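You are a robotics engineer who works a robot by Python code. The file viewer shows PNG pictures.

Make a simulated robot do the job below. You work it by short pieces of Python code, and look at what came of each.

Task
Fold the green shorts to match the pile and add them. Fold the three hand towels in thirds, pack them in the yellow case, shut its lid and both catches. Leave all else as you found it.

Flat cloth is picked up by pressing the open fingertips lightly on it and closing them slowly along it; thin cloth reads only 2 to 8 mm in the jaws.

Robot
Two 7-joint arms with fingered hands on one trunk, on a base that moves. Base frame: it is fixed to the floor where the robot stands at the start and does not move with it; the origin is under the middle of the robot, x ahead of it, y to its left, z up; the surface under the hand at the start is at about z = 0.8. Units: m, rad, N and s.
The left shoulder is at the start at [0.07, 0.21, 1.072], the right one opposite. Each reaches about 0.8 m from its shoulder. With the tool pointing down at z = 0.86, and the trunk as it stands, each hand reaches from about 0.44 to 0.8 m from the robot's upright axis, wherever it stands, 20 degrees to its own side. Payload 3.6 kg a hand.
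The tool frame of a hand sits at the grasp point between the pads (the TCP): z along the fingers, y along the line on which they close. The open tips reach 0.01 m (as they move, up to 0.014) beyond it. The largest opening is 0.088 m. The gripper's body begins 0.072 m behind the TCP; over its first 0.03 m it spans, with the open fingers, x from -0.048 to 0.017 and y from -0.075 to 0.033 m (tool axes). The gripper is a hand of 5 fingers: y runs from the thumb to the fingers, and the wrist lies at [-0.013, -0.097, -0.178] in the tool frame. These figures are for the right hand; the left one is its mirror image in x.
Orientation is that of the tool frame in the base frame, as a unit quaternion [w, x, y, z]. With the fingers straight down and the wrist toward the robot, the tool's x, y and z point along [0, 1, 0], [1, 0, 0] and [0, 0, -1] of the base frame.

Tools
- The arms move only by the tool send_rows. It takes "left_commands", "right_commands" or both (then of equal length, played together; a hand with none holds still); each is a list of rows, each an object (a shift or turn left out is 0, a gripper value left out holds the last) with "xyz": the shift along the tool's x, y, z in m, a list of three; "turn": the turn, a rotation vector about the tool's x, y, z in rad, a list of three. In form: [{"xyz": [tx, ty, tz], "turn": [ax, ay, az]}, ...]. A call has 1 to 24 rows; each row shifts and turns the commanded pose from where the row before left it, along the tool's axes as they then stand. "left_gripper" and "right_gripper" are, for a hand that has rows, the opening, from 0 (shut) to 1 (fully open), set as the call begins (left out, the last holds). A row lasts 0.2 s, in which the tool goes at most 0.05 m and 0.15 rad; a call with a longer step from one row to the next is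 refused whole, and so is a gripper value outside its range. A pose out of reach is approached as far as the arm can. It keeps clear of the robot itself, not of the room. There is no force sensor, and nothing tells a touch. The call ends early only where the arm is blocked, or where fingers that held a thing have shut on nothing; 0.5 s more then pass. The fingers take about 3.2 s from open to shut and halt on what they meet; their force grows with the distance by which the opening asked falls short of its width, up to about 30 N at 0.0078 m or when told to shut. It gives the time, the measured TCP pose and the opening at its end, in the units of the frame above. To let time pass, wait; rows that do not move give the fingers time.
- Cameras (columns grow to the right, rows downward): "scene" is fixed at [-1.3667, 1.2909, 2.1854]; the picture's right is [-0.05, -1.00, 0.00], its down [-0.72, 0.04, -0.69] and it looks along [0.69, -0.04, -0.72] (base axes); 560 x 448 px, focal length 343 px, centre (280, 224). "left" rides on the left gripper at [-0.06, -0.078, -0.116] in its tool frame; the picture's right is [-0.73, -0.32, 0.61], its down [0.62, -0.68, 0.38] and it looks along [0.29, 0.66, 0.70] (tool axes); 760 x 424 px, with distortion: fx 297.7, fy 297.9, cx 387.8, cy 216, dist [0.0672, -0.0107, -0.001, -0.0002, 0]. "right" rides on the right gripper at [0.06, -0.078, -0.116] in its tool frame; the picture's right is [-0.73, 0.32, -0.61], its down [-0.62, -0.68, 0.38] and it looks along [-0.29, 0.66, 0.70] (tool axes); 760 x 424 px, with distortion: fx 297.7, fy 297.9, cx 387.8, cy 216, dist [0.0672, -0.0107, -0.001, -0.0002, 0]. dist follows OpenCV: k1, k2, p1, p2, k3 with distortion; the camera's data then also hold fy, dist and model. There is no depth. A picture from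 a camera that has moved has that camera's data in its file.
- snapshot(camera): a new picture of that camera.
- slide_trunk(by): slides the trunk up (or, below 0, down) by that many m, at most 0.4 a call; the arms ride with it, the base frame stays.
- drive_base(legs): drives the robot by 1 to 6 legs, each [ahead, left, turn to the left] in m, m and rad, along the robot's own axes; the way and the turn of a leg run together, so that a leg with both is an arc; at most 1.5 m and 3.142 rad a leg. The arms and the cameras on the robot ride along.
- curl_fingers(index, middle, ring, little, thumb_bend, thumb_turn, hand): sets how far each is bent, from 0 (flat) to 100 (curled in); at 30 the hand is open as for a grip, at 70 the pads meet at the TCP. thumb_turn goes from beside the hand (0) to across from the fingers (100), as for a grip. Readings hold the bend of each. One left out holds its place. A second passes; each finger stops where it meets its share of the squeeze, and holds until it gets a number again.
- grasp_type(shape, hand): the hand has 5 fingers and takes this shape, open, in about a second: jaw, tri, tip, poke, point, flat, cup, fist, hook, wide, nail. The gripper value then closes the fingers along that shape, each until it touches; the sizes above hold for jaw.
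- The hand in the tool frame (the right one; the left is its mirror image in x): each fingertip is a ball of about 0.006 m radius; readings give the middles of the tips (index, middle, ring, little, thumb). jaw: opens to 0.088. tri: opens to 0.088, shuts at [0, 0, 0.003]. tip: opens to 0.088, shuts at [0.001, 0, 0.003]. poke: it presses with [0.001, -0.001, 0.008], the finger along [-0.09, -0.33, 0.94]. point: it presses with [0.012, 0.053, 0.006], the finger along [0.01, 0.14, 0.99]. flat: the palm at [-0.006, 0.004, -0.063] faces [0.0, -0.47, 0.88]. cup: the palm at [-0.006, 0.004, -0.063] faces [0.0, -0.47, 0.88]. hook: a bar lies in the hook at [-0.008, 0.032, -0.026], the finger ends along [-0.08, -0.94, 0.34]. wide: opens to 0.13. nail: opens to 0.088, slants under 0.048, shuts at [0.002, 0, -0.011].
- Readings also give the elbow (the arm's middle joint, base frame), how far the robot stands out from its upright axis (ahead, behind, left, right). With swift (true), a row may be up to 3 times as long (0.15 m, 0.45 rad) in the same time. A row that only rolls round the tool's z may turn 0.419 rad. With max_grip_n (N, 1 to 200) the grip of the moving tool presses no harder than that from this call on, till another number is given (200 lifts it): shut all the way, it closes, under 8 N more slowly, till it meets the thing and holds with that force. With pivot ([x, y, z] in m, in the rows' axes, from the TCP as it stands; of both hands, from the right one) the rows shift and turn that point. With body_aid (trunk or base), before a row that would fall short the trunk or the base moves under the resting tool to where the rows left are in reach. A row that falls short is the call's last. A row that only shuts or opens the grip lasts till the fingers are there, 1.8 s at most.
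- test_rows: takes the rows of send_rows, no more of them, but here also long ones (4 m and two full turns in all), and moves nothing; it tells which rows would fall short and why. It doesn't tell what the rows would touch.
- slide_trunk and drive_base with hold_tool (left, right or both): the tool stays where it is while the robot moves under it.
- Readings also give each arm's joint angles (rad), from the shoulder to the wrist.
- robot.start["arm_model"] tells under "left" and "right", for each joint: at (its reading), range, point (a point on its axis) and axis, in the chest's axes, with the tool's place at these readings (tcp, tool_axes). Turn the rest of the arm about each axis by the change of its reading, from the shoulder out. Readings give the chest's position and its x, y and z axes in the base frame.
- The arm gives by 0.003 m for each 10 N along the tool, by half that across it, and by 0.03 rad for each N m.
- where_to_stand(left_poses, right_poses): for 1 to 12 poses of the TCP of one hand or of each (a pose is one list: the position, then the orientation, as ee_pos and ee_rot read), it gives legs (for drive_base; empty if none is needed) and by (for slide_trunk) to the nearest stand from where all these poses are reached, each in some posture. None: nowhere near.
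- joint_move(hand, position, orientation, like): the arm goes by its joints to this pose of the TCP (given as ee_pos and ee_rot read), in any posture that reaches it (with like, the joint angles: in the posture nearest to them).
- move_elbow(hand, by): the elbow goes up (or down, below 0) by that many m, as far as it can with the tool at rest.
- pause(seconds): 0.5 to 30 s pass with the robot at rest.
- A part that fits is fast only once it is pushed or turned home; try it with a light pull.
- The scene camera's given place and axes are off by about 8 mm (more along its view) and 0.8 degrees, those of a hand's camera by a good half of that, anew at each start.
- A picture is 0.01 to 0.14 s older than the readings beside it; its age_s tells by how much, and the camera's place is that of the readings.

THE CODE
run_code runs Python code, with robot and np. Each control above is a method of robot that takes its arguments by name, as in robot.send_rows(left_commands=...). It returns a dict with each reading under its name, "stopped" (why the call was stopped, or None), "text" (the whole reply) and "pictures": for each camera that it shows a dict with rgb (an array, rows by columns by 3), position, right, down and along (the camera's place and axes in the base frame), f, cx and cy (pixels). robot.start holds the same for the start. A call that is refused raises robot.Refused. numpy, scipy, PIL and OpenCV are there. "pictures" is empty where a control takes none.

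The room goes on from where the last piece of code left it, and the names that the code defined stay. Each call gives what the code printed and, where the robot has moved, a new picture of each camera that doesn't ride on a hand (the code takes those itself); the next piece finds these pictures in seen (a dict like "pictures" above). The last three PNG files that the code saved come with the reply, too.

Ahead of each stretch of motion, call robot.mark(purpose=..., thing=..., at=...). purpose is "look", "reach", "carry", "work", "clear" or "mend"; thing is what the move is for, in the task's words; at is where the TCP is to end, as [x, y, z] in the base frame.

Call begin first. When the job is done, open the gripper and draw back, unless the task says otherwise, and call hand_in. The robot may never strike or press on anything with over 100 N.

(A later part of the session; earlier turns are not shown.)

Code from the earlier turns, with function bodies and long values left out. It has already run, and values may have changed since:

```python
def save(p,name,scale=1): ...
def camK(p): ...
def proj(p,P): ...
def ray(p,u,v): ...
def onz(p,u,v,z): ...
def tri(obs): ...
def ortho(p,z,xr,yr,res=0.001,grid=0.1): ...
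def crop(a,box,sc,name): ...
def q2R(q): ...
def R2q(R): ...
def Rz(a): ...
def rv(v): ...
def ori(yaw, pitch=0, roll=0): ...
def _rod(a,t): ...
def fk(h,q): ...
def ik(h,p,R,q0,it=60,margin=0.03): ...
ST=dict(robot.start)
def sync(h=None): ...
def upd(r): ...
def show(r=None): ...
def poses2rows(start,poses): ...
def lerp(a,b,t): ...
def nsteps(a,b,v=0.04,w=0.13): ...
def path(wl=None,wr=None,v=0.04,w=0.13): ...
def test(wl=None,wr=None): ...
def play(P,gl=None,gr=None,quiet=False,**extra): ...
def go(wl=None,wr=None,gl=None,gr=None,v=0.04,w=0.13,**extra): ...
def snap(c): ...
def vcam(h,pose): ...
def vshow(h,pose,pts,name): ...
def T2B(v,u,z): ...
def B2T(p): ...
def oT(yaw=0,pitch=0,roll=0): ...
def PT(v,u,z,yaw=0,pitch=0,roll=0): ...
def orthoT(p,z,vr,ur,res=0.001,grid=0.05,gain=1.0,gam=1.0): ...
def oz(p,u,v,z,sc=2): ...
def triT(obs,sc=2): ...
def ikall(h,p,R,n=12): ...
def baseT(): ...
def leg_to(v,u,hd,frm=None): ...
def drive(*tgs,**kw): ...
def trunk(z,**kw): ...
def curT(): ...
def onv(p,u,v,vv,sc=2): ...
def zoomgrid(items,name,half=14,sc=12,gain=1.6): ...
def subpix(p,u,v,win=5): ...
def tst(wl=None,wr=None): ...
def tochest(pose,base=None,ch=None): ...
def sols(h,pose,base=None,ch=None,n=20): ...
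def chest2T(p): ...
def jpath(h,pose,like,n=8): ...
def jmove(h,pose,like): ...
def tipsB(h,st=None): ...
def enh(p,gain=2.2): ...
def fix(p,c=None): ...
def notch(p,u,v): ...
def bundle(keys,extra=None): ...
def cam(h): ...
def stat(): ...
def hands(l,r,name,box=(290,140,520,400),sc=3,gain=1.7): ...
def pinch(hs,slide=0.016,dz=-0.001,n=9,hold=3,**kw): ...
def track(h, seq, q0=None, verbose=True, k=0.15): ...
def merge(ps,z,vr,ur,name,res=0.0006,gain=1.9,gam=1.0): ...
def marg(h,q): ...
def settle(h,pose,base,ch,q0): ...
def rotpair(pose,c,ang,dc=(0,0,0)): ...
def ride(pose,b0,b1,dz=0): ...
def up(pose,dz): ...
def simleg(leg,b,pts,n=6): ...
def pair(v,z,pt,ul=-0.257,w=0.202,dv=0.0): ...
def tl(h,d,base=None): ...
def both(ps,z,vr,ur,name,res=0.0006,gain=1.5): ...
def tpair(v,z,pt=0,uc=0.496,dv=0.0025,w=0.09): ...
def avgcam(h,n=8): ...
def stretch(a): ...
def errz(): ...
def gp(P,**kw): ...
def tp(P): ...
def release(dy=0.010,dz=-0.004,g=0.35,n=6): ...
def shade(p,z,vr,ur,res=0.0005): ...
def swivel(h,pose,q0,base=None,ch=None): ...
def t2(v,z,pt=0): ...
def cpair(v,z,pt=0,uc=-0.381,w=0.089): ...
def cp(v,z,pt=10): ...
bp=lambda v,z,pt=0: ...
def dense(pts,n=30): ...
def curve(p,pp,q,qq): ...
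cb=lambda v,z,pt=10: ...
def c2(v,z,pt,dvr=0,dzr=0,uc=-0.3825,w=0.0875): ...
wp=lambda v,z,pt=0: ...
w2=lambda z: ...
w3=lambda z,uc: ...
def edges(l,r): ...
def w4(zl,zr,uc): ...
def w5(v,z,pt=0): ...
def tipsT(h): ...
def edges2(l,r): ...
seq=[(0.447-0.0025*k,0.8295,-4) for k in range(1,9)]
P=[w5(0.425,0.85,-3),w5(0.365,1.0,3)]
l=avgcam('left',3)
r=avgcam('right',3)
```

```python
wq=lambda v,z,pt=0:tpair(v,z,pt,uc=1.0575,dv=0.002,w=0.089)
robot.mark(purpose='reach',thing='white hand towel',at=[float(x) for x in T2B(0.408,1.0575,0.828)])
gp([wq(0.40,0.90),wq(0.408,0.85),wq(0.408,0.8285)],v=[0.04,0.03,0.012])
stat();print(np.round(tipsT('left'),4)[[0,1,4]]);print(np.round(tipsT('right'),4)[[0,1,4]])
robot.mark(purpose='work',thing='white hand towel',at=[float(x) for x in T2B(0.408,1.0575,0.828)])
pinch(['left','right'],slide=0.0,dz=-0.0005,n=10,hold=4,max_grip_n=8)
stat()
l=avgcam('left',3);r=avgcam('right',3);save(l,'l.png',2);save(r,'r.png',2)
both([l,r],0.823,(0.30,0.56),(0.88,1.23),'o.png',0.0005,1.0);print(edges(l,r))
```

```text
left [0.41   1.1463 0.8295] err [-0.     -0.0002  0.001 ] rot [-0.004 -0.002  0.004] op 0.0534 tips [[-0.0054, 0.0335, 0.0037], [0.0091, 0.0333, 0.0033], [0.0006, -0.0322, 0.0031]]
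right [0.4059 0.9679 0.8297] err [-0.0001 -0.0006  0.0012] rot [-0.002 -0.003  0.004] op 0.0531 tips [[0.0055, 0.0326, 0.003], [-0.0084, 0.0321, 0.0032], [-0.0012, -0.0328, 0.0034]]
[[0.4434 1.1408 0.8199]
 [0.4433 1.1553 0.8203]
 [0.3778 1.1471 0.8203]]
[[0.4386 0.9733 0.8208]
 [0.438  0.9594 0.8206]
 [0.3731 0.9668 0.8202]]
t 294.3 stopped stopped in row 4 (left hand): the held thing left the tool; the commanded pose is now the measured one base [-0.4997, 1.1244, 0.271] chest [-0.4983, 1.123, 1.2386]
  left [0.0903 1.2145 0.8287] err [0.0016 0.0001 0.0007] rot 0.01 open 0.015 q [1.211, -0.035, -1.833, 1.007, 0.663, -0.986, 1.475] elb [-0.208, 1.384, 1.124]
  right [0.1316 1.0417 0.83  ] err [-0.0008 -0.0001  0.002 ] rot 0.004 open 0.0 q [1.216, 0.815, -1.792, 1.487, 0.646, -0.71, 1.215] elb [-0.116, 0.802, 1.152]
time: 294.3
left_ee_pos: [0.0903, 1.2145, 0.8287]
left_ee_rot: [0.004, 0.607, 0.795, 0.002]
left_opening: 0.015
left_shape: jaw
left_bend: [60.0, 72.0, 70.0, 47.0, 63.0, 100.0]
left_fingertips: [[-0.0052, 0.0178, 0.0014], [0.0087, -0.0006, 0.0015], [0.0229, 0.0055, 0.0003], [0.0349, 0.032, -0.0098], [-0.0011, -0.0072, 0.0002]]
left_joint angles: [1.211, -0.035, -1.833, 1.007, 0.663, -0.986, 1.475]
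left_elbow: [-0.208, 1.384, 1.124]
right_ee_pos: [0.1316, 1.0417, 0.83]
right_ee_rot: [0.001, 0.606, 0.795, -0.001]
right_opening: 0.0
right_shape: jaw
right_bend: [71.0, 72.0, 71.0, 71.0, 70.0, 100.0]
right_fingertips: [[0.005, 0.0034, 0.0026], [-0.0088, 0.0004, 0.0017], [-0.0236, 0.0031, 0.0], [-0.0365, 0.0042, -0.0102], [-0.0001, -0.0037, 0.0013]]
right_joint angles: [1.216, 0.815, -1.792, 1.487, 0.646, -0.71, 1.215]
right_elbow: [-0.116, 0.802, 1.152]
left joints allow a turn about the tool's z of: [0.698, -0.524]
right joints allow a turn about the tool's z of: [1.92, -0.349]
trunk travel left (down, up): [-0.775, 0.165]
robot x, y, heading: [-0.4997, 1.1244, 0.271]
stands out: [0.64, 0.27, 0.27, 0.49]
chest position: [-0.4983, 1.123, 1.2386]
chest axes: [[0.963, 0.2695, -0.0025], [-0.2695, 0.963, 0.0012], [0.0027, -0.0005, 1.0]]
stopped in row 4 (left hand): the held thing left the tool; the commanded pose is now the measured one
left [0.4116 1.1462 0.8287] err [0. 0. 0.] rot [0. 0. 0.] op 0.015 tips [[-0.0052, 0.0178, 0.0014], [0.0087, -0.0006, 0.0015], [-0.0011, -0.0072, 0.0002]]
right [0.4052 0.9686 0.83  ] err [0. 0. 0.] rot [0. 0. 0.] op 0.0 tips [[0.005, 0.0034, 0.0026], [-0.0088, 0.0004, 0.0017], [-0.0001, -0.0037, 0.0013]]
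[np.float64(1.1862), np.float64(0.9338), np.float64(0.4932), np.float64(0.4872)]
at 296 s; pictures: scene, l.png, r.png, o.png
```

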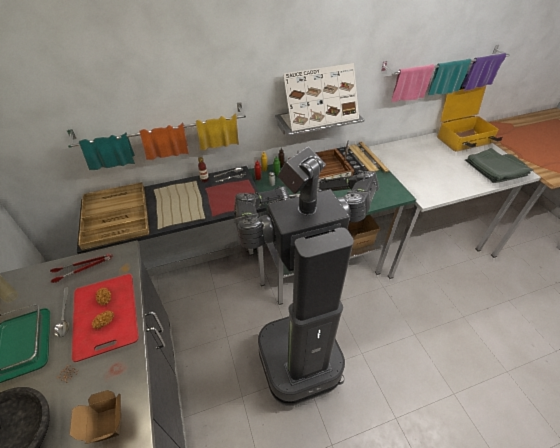

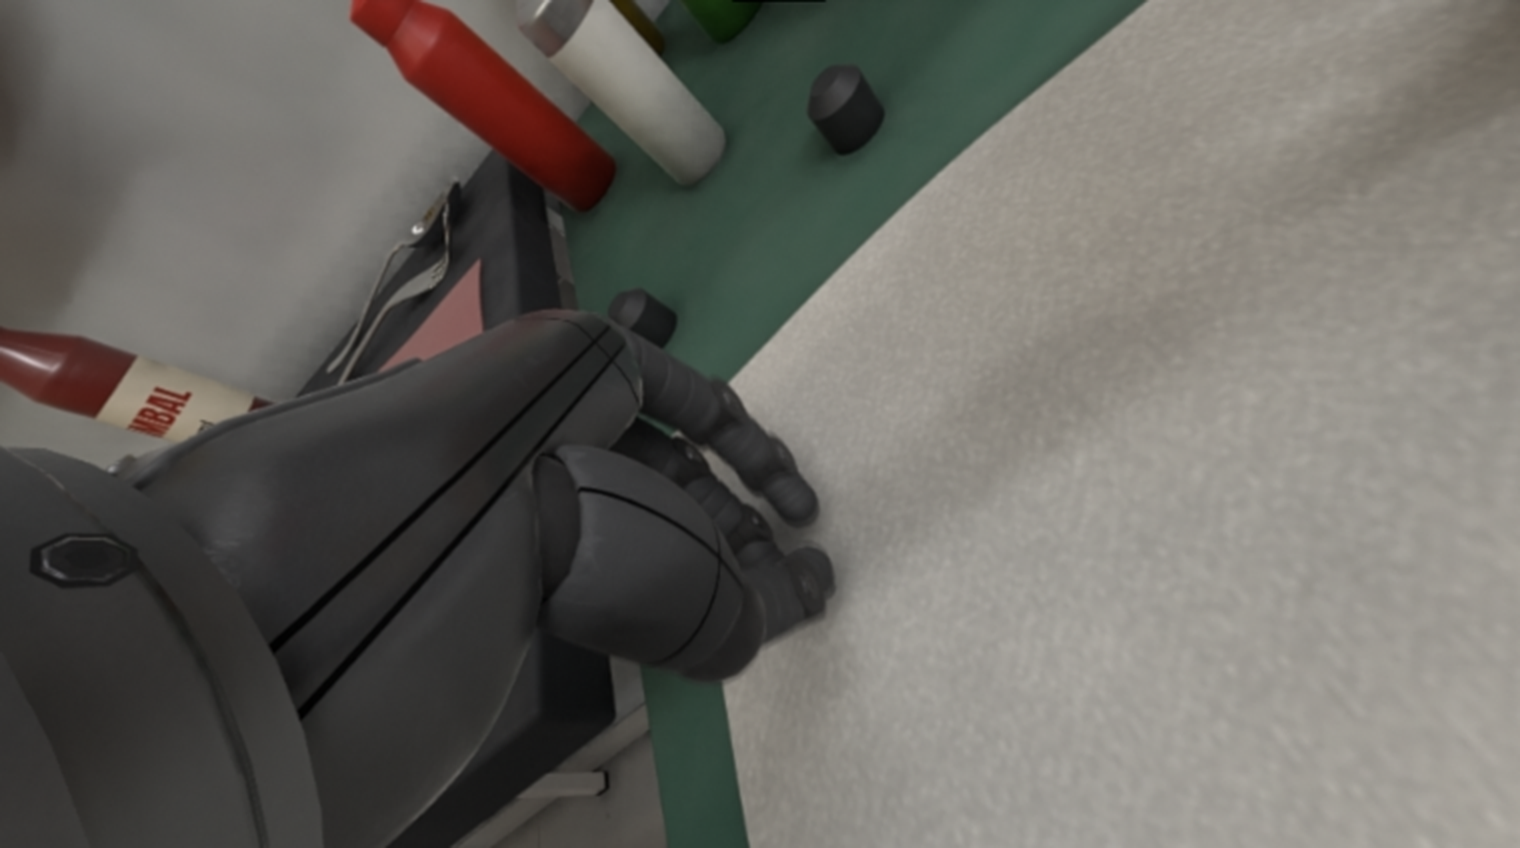

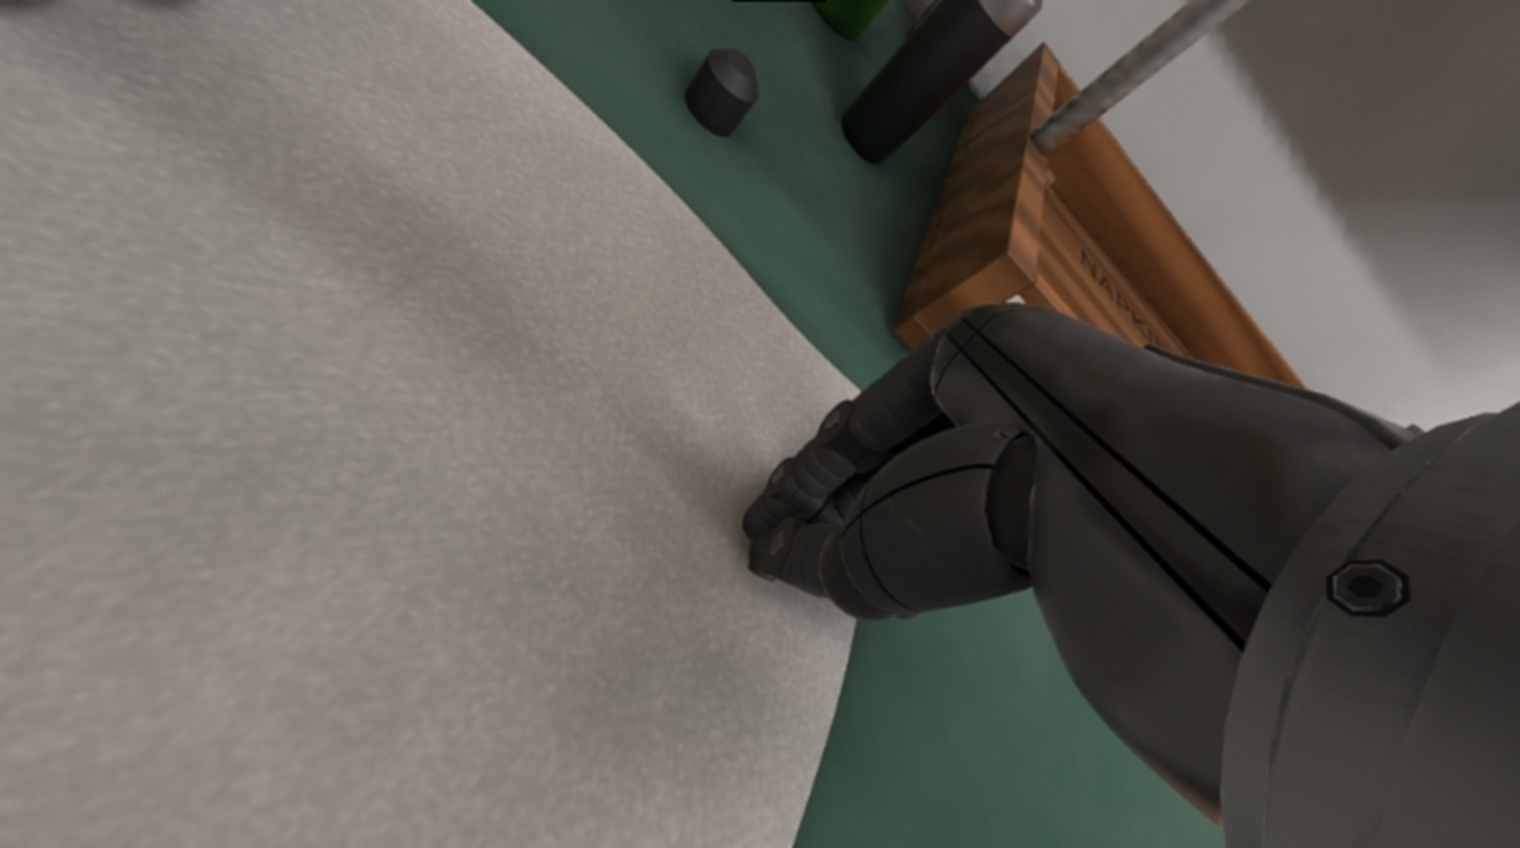

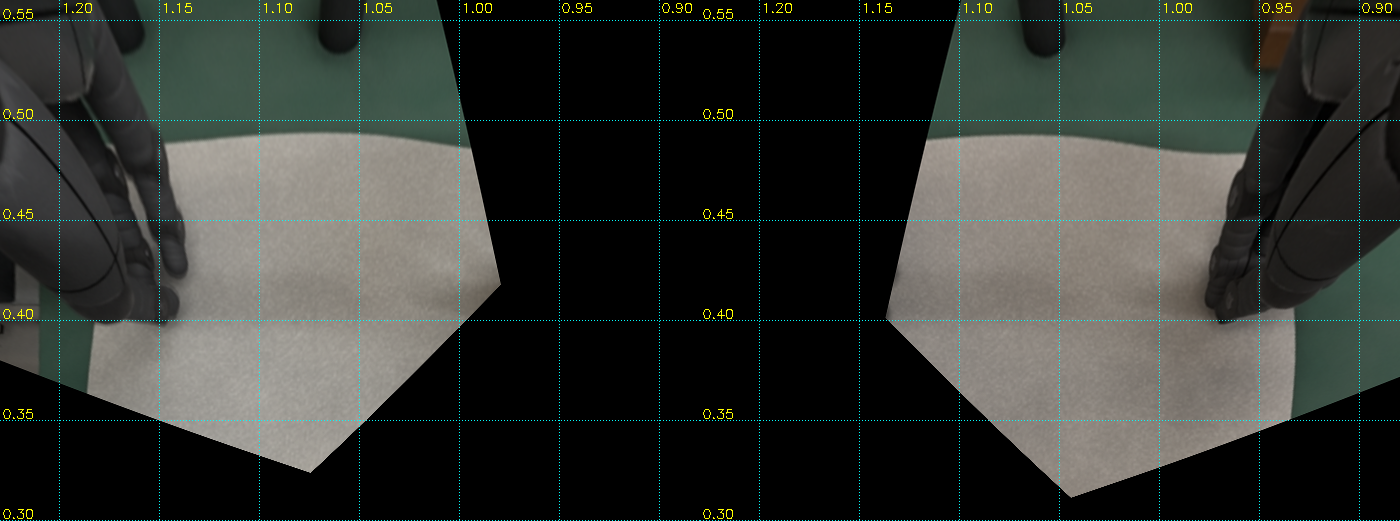

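```python
import time
def now():
    r=robot.snapshot(camera='scene');return {k:v for k,v in r.items() if k not in('pictures',)}
a=now();time.sleep(2.0);b=now();print(a.get('time'),b.get('time'),b.get('text')[:300])
ps=[snap('scene') for i in range(6)];s=ps[0];s['rgb']=np.mean([p['rgb'].astype(float) for p in ps],0).astype(np.uint8)
crop(s['rgb'],(60,100,330,290),5,'s.png')
s0=robot.start['pictures']['scene'];crop(s0['rgb'],(60,40,560,300),3,'s0.png')
print([k for k in robot.start.keys()])
```

```text
None None taken
['stopped', 'text', 'time', 'left_ee_pos', 'left_ee_rot', 'left_opening', 'left_shape', 'left_bend', 'left_fingertips', 'left_joint angles', 'left_elbow', 'right_ee_pos', 'right_ee_rot', 'right_opening', 'right_shape', 'right_bend', 'right_fingertips', 'right_joint angles', 'right_elbow', 'trunk travel left (down, up)', 'robot x, y, heading', 'stands out', 'chest position', 'chest axes', 'pictures', 'arm_model']
at 296 s; pictures: s.png, s0.png
```

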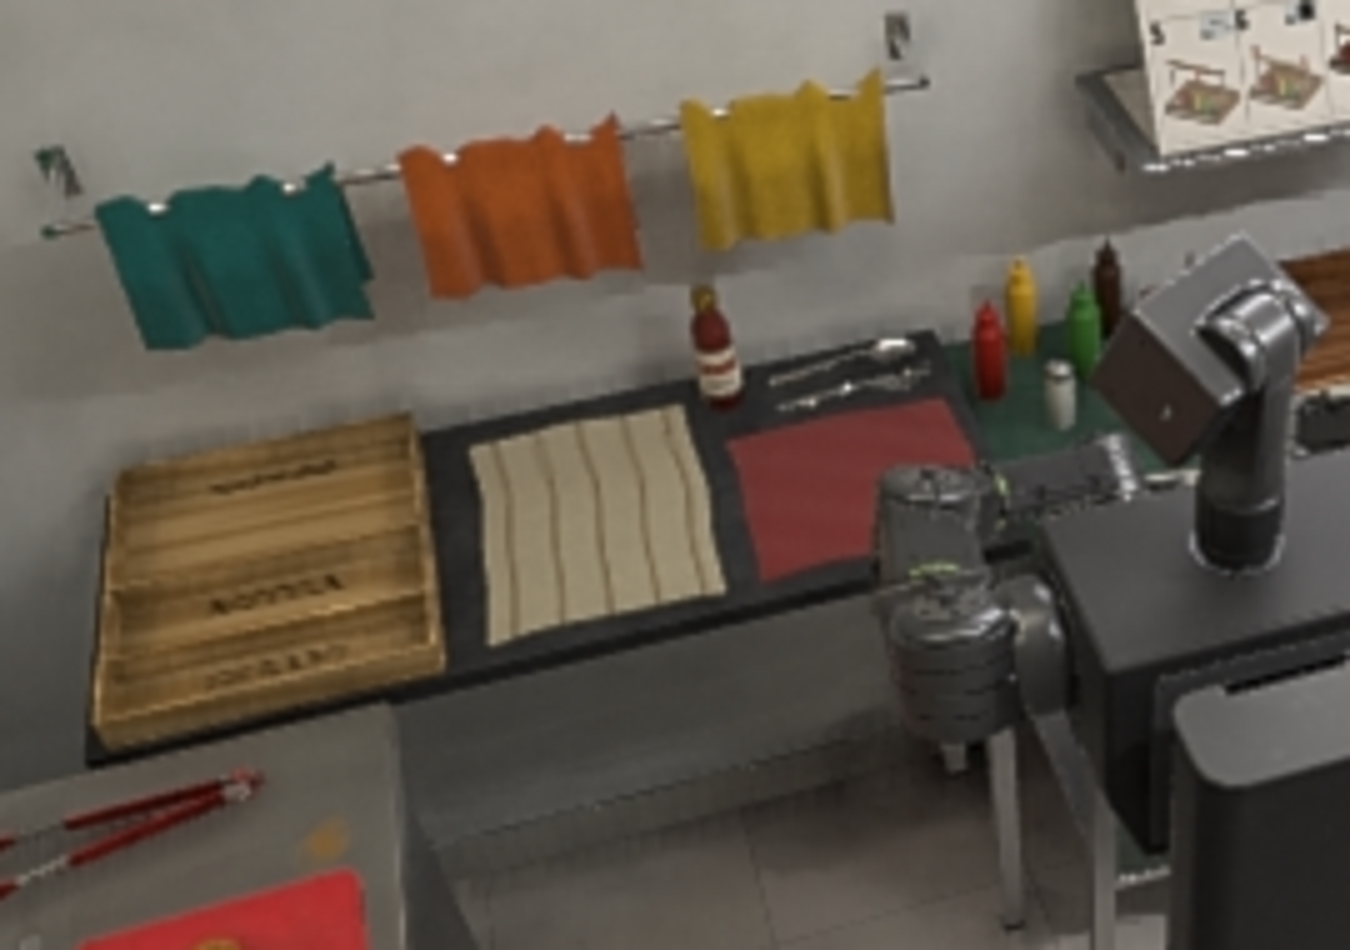

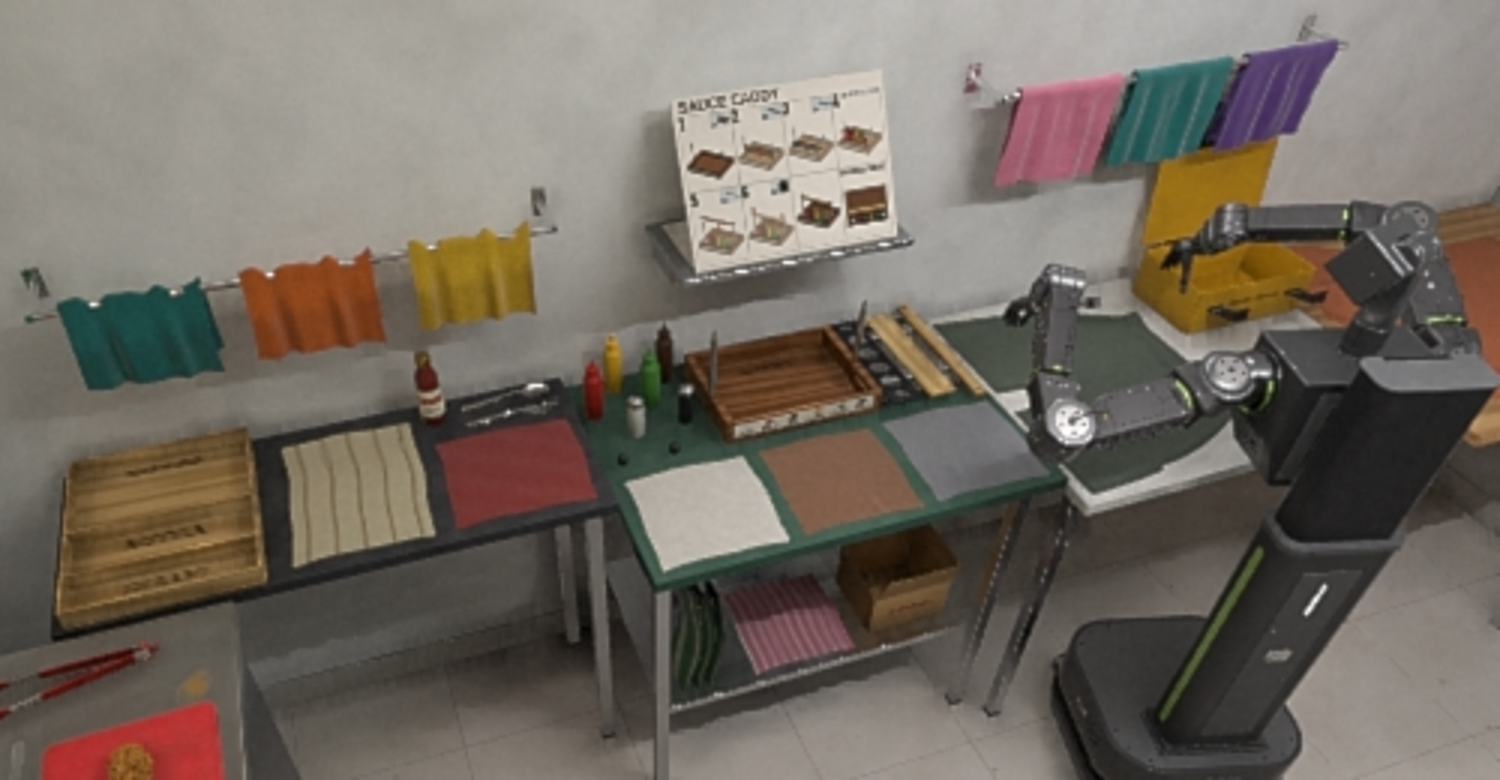

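```python
st=robot.start['pictures'];print(st.keys())
crop(s['rgb'],(370,30,530,180),8,'s.png')
for h in('left','right'):
    p=dict(st[h]);save(p,h+'0.png',2)
```

```text
dict_keys(['scene', 'right', 'left'])
at 296 s; pictures: s.png, left0.png, right0.png
```

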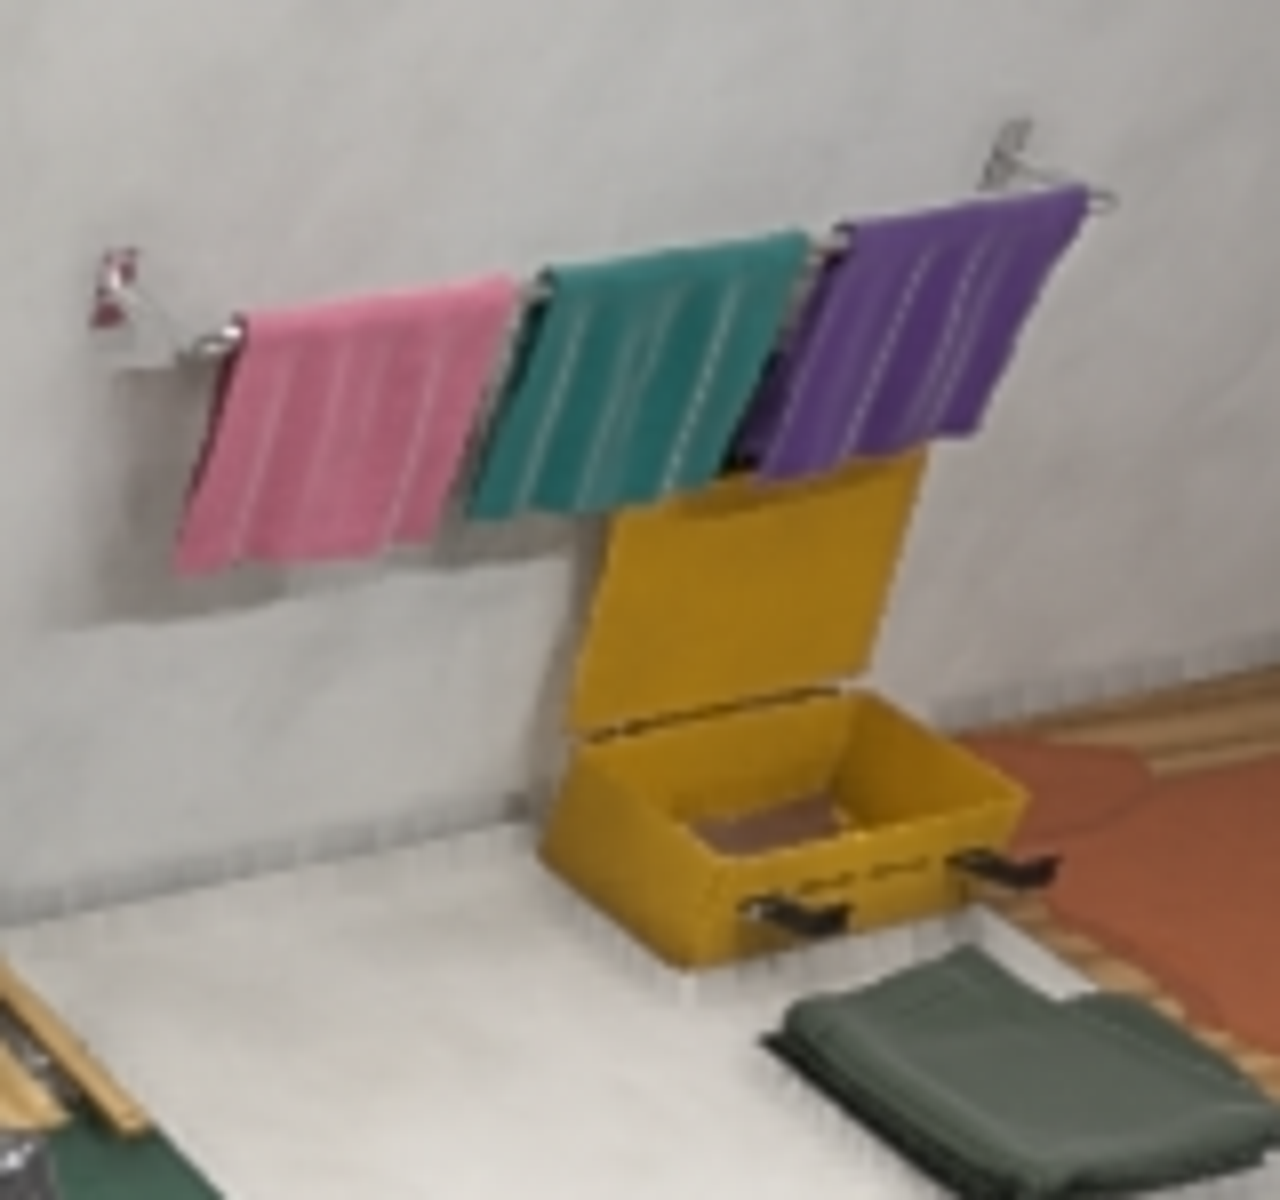

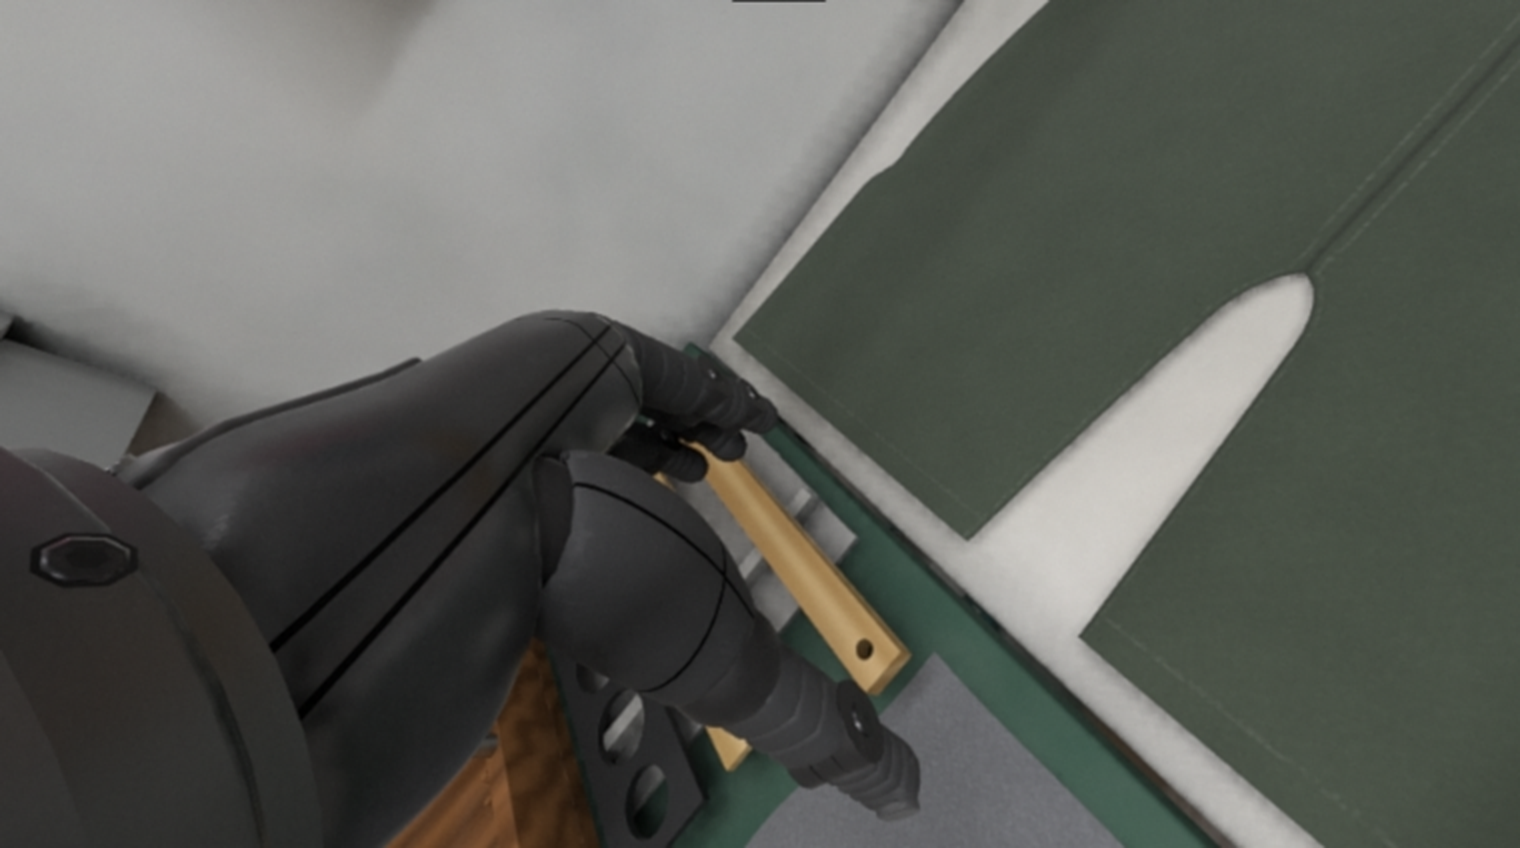

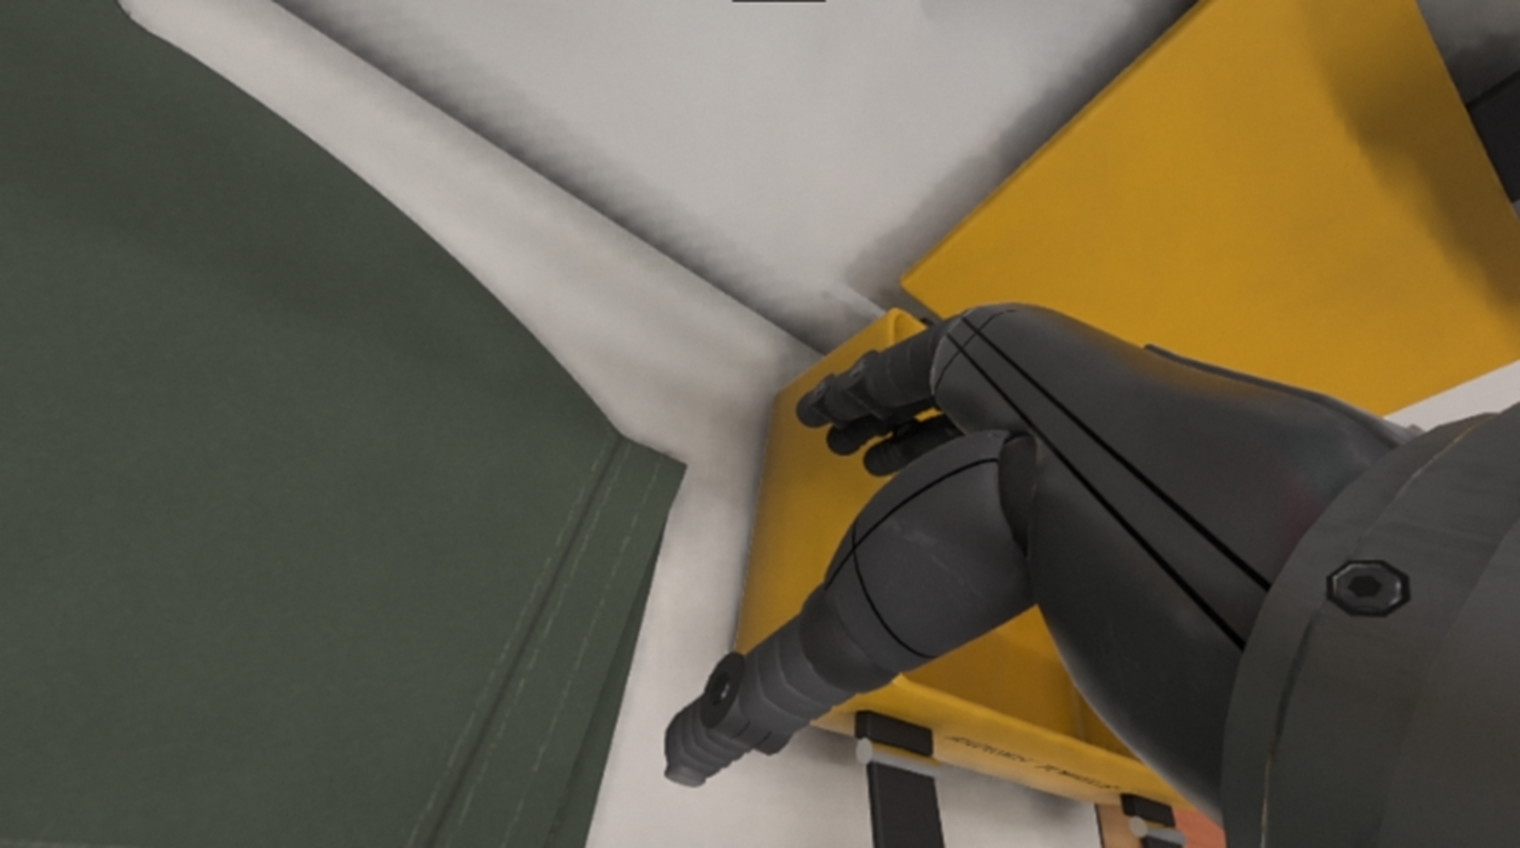

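```python
def sp(x,y): return (370+x/8)*2,(30+y/8)*2
def projT(p,X): return proj(p,np.array([T2B(*X)]))[0]
for X,px in[((0.568,-0.216,0.915),(722,858)),((0.568,-0.545,0.915),(1028,795)),((0.777,-0.216,0.915),(575,742)),((0.817,-0.543,1.128),(928,448)),((0.568,-0.216,0.80),(690,968))]:
    q=projT(s,X);print(X,np.round(q,1),np.round(np.array(sp(*px))/2,1),np.round(np.array(sp(*px))/2-q,1))
```

```text
(0.568, -0.216, 0.915) [463.5 135.2] [460.2 137.2] [-3.2  2. ]
(0.568, -0.545, 0.915) [502.7 127.1] [498.5 129.4] [-4.2  2.3]
(0.777, -0.216, 0.915) [444.1 120.2] [441.9 122.8] [-2.2  2.6]
(0.817, -0.543, 1.128) [490.4  82.1] [486.  86.] [-4.4  3.9]
(0.568, -0.216, 0.8) [457.1 149.6] [456.2 151. ] [-0.9  1.4]
at 296 s; pictures: none, as the robot has not moved
```

```python
def sv(x,y,vv):
    a,b=sp(x,y);return onv(s,a+7,b-6,vv)
for name,pts in dict(pink=[(245,315),(512,275),(178,575),(435,538)],teal=[(548,270),(806,232),(472,520),(720,478)],purple=[(845,227),(1088,185),(765,483),(975,432)],rail=[(205,345),(1110,200)]).items():
    print(name,[sv(*p,0.735) for p in pts])
print('brackets',sv(112,290,0.835),sv(1005,155,0.835))
print('bracket tips',[ (vv,sv(205,345,vv)) for vv in(0.70,0.72,0.74,0.76)])
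# other rail (full picture coordinates at 2x)
for p in[(162,283),(250,268),(180,340),(268,325),(393,241),(472,230),(400,300),(477,287)]: print(onv(s,p[0],p[1],0.735))
```

```text
pink [array([0.735, 0.278, 1.371]), array([0.735, 0.049, 1.371]), array([0.735, 0.278, 1.173]), array([0.735, 0.041, 1.166])]
teal [array([0.735, 0.017, 1.371]), array([ 0.735, -0.217,  1.371]), array([0.735, 0.01 , 1.177]), array([ 0.735, -0.228,  1.176])]
purple [array([ 0.735, -0.254,  1.37 ]), array([ 0.735, -0.484,  1.375]), array([ 0.735, -0.278,  1.165]), array([ 0.735, -0.484,  1.179])]
rail [array([0.735, 0.306, 1.353]), array([ 0.735, -0.515,  1.36 ])]
brackets [0.835 0.325 1.357] [ 0.835 -0.501  1.362]
bracket tips [(0.7, array([0.7  , 0.333, 1.37 ])), (0.72, array([0.72 , 0.317, 1.36 ])), (0.74, array([0.74 , 0.302, 1.351])), (0.76, array([0.76 , 0.287, 1.341]))]
[0.735 2.08  1.234]
[0.735 1.871 1.235]
[0.735 2.103 1.063]
[0.735 1.879 1.06 ]
[0.735 1.506 1.245]
[0.735 1.292 1.24 ]
[0.735 1.518 1.063]
[0.735 1.294 1.059]
at 296 s; pictures: none, as the robot has not moved
```

```python
QL=[1.602,0.11,-1.817,1.607,0.869,-1.332,1.672];QR=[1.511,1.121,-1.719,2.012,0.819,-1.019,1.14]
for ch in(1.24,1.15):
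  for pt in(105,120):
    print('chest',ch,'pitch',pt)
    B=(0.09,-0.217,0)
    seq=[(0.635,1.0,3),(0.62,1.08,60),(0.66,1.13,pt),(0.715,1.195,pt),(0.60,1.25,90),(0.55,1.35,55)]
    for h,q0,du in(('left',QL,0.087),('right',QR,-0.087)):
        track(h,[(PT(v,-0.37+du,z,0,p),B,ch) for v,z,p in seq],q0)
```

```text
chest 1.24 pitch 105
   left [ 1.63  0.13 -1.86  1.6   0.9  -1.28  1.66] err 0.000 elbow [0.38 0.22 0.01]
   left [ 2.26 -0.4  -2.57  1.92  0.61 -1.41  2.8 ] err 0.048 elbow [0.3  0.07 0.16]
   left [ 2.5  -0.4  -2.57  1.92  0.57 -1.41  3.  ] err 0.204 elbow [0.25 0.07 0.21]
   left [ 2.5  -0.4  -2.57  1.79  0.58 -1.41  3.  ] err 0.198 elbow [0.25 0.07 0.21]
   left [ 2.81 -0.4  -2.56  2.13  0.58 -1.41  3.  ] err 0.169 elbow [0.18 0.07 0.25]
   left [ 2.91 -0.05 -2.12  2.09  1.05 -1.27  2.31] err 0.079 elbow [0.15 0.17 0.29]
   right [ 1.51  1.05 -1.72  1.97  0.82 -1.04  1.16] err 0.000 elbow [ 0.24 -0.46 -0.02]
   right [ 1.09  1.22 -1.63  2.27 -0.73 -1.18  1.93] err 0.000 elbow [ 0.18 -0.49 -0.06]
   right [ 0.71  0.9  -1.23  1.71 -1.67 -1.37  2.36] err 0.000 elbow [ 0.21 -0.43 -0.16]
   right [ 0.76  0.81 -1.01  1.63 -1.65 -1.12  2.36] err 0.000 elbow [ 0.24 -0.42 -0.16]
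   right [ 0.55  1.17 -0.79  2.36 -1.06 -1.07  1.83] err 0.000 elbow [ 0.16 -0.49 -0.11]
   right [ 1.82  1.35 -1.19  2.51  0.63 -1.26  1.26] err 0.021 elbow [ 0.15 -0.51  0.03]
chest 1.24 pitch 120
   left [ 1.63  0.13 -1.86  1.6   0.9  -1.28  1.66] err 0.000 elbow [0.38 0.22 0.01]
   left [ 2.26 -0.4  -2.57  1.92  0.61 -1.41  2.8 ] err 0.048 elbow [0.3  0.07 0.16]
   left [ 2.53 -0.4  -2.57  1.9   0.54 -1.41  3.  ] err 0.260 elbow [0.25 0.07 0.21]
   left [ 2.51 -0.4  -2.57  1.74  0.55 -1.41  3.  ] err 0.255 elbow [0.25 0.07 0.21]
   left [ 2.81 -0.4  -2.56  2.13  0.58 -1.41  3.  ] err 0.216 elbow [0.18 0.07 0.25]
   left [ 2.91 -0.05 -2.12  2.09  1.05 -1.27  2.31] err 0.079 elbow [0.15 0.17 0.29]
   right [ 1.51  1.05 -1.72  1.97  0.82 -1.04  1.16] err 0.000 elbow [ 0.24 -0.46 -0.02]
   right [ 1.09  1.22 -1.63  2.27 -0.73 -1.18  1.93] err 0.000 elbow [ 0.18 -0.49 -0.06]
   right [ 0.51  0.66 -0.85  1.44 -2.12 -1.39  2.6 ] err 0.000 elbow [ 0.21 -0.38 -0.21]
   right [ 0.65  0.57 -0.73  1.35 -2.15 -1.2   2.66] err 0.000 elbow [ 0.25 -0.36 -0.2 ]
   right [ 0.21  0.89 -0.33  2.36 -1.05 -0.77  1.62] err 0.000 elbow [ 0.14 -0.44 -0.19]
   right [ 1.27  1.23 -0.58  2.51  0.62 -1.38  1.09] err 0.021 elbow [ 0.19 -0.5  -0.01]
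chest 1.15 pitch 105
   left [ 1.9   0.13 -1.89  1.62  1.17 -1.25  1.62] err 0.000 elbow [0.36 0.22 0.09]
   left [ 2.5  -0.4  -2.48  2.    0.72 -1.41  2.78] err 0.017 elbow [0.25 0.07 0.21]
   left [ 2.68 -0.4  -2.57  1.97  0.58 -1.41  3.  ] err 0.165 elbow [0.21 0.07 0.24]
   left [ 2.65 -0.4  -2.57  1.82  0.6  -1.41  3.  ] err 0.160 elbow [0.22 0.07 0.23]
   left [ 2.93 -0.4  -2.49  2.05  0.69 -1.41  2.82] err 0.136 elbow [0.15 0.07 0.26]
   left [ 2.91  0.08 -2.02  1.91  1.15 -1.24  1.96] err 0.030 elbow [0.15 0.21 0.3 ]
   right [ 1.7   1.07 -1.66  1.99  1.05 -1.17  1.04] err 0.000 elbow [ 0.24 -0.47  0.02]
   right [ 1.41  1.3  -1.67  2.4  -0.41 -1.15  1.77] err 0.000 elbow [ 0.18 -0.5  -0.02]
   right [ 1.01  1.02 -1.41  1.92 -1.43 -1.35  2.23] err 0.000 elbow [ 0.23 -0.46 -0.09]
   right [ 1.06  0.92 -1.19  1.77 -1.36 -1.1   2.22] err 0.000 elbow [ 0.25 -0.44 -0.09]
   right [ 1.06  1.26 -1.01  2.41 -0.68 -1.1   1.72] err 0.000 elbow [ 0.18 -0.5  -0.04]
   right [ 1.87  1.17 -0.94  2.31  0.85 -1.4   1.04] err 0.000 elbow [ 0.2  -0.49  0.06]
chest 1.15 pitch 120
   left [ 1.9   0.13 -1.89  1.62  1.17 -1.25  1.62] err 0.000 elbow [0.36 0.22 0.09]
   left [ 2.5  -0.4  -2.48  2.    0.72 -1.41  2.78] err 0.017 elbow [0.25 0.07 0.21]
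   left [ 2.72 -0.4  -2.57  1.95  0.56 -1.41  3.  ] err 0.221 elbow [0.2  0.07 0.24]
   left [ 2.67 -0.4  -2.57  1.78  0.57 -1.41  3.  ] err 0.216 elbow [0.22 0.07 0.24]
   left [ 2.93 -0.4  -2.49  2.05  0.69 -1.41  2.82] err 0.182 elbow [0.15 0.07 0.26]
   left [ 2.91  0.08 -2.02  1.91  1.15 -1.24  1.96] err 0.030 elbow [0.15 0.21 0.3 ]
   right [ 1.7   1.07 -1.66  1.99  1.05 -1.17  1.04] err 0.000 elbow [ 0.24 -0.47  0.02]
   right [ 1.41  1.3  -1.67  2.4  -0.41 -1.15  1.77] err 0.000 elbow [ 0.18 -0.5  -0.02]
   right [ 0.79  0.86 -1.12  1.68 -1.8  -1.39  2.4 ] err 0.000 elbow [ 0.23 -0.43 -0.15]
   right [ 0.87  0.73 -0.92  1.53 -1.83 -1.14  2.46] err 0.000 elbow [ 0.27 -0.4  -0.14]
   right [ 0.74  1.15 -0.63  2.41 -0.66 -1.    1.57] err 0.000 elbow [ 0.18 -0.49 -0.09]
   right [ 1.87  1.17 -0.94  2.31  0.84 -1.4   1.04] err 0.000 elbow [ 0.2  -0.49  0.06]
at 296 s; pictures: none, as the robot has not moved
```

```python
import itertools
def trk(h,seq,q0):
    qs=[];q=np.array(q0,float);W=0
    for it in seq:
        q,w=track(h,[it],q,verbose=False);qs.append(q);W=max(W,w)
    return qs,W
res=[]
for B,ch,pt in itertools.product([(0.09,-0.217,0),(0.09,-0.14,-20),(0.09,-0.10,-30),(0.09,-0.19,-8)],(1.15,1.24,1.33),(115,)):
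    out=[]
    for h,q0,du in(('left',QL,0.087),('right',QR,-0.087)):
        seq=[(0.64,1.0,3),(0.65,1.08,60),(0.675,1.14,pt),(0.715,1.195,pt),(0.65,1.25,90),(0.62,1.33,55)]
        S=[(PT(v,-0.37+du,z,0,p),B,ch) for v,z,p in seq]
        q,e=settle(h,S[0][0],B,ch,q0)
        qs,W=trk(h,S,q);out.append((round(W,3),np.round(qs[3],2),np.round(fk(h,qs[3])[2][3],2)))
    print(B,ch,pt,*out,sep='\n    ')
```

```text
(0.09, -0.217, 0)
    1.15
    115
    (np.float64(0.199), array([ 2.66, -0.4 , -2.57,  1.79,  0.58, -1.41,  3.  ]), array([0.22, 0.07, 0.23]))
    (np.float64(0.0), array([ 0.98,  0.82, -1.1 ,  1.62, -1.63, -1.17,  2.37]), array([ 0.26, -0.42, -0.12]))
(0.09, -0.217, 0)
    1.24
    115
    (np.float64(0.155), array([ 0.84, -0.08, -1.03,  1.02, -2.09, -1.25,  2.2 ]), array([ 0.3 ,  0.16, -0.19]))
    (np.float64(0.0), array([ 0.7 ,  0.68, -0.89,  1.45, -1.94, -1.19,  2.54]), array([ 0.25, -0.39, -0.18]))
(0.09, -0.217, 0)
    1.33
    115
    (np.float64(0.096), array([ 0.72, -0.3 , -0.65,  0.57, -2.62, -1.41,  2.54]), array([ 0.28,  0.1 , -0.2 ]))
    (np.float64(0.0), array([ 0.53,  0.46, -0.67,  1.17, -2.3 , -1.26,  2.78]), array([ 0.23, -0.33, -0.23]))
(0.09, -0.14, -20)
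    1.15
    115
    (np.float64(0.219), array([ 2.8 , -0.4 , -2.57,  1.87,  0.93, -1.41,  2.49]), array([0.18, 0.07, 0.25]))
    (np.float64(0.0), array([ 1.11,  0.35, -1.11,  1.12, -1.92, -1.05,  2.79]), array([ 0.34, -0.29, -0.12]))
(0.09, -0.14, -20)
    1.24
    115
    (np.float64(0.256), array([ 2.66, -0.4 , -2.57,  1.87,  0.93, -1.41,  2.51]), array([0.22, 0.07, 0.23]))
    (np.float64(0.0), array([ 0.98,  0.25, -1.08,  0.89, -2.11, -1.21,  2.94]), array([ 0.33, -0.26, -0.16]))
(0.09, -0.14, -20)
    1.33
    115
    (np.float64(0.126), array([ 0.58, -0.1 , -0.47,  0.9 , -2.62, -1.33,  2.34]), array([ 0.26,  0.16, -0.24]))
    (np.float64(0.019), array([ 0.95,  0.17, -1.25,  0.64, -2.03, -1.41,  3.  ]), array([ 0.32, -0.24, -0.17]))
(0.09, -0.1, -30)
    1.15
    115
    (np.float64(0.153), array([ 0.79,  0.28, -0.74,  1.48, -1.9 , -1.12,  1.7 ]), array([ 0.3 ,  0.28, -0.19]))
    (np.float64(0.0), array([ 1.03, -0.28,  0.06,  0.66, -0.39,  0.98,  0.4 ]), array([ 0.34, -0.13, -0.13]))
(0.09, -0.1, -30)
    1.24
    115
    (np.float64(0.146), array([ 0.64,  0.19, -0.65,  1.3 , -2.17, -1.2 ,  1.93]), array([ 0.27,  0.25, -0.23]))
    (np.float64(0.008), array([ 1.04, -0.25,  0.02,  0.33, -0.28,  1.27,  0.3 ]), array([ 0.34, -0.14, -0.12]))
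(0.09, -0.1, -30)
    1.33
    115
    (np.float64(0.139), array([ 0.52, -0.04, -0.34,  0.99, -2.64, -1.31,  2.28]), array([ 0.25,  0.19, -0.25]))
    (np.float64(0.054), array([ 0.89, -0.22, -0.07,  0.36, -0.21,  1.28,  0.26]), array([ 0.32, -0.14, -0.16]))
(0.09, -0.19, -8)
    1.15
    115
    (np.float64(0.212), array([ 2.81, -0.4 , -2.57,  1.96,  0.76, -1.41,  3.  ]), array([0.18, 0.07, 0.25]))
    (np.float64(0.0), array([ 1.06,  0.65, -1.16,  1.45, -1.69, -1.13,  2.5 ]), array([ 0.3 , -0.38, -0.12]))
(0.09, -0.19, -8)
    1.24
    115
    (np.float64(0.234), array([ 0.93,  0.09, -1.21,  1.13, -1.83, -1.39,  2.04]), array([ 0.32,  0.21, -0.18]))
    (np.float64(0.0), array([ 0.85,  0.54, -1.02,  1.28, -1.96, -1.2 ,  2.66]), array([ 0.28, -0.35, -0.17]))
(0.09, -0.19, -8)
    1.33
    115
    (np.float64(0.151), array([ 0.65, -0.19, -0.61,  0.76, -2.6 , -1.36,  2.44]), array([ 0.27,  0.13, -0.22]))
    (np.float64(0.0), array([ 0.68,  0.33, -0.78,  0.96, -2.34, -1.29,  2.9 ]), array([ 0.27, -0.29, -0.22]))
at 296 s; pictures: none, as the robot has not moved
```

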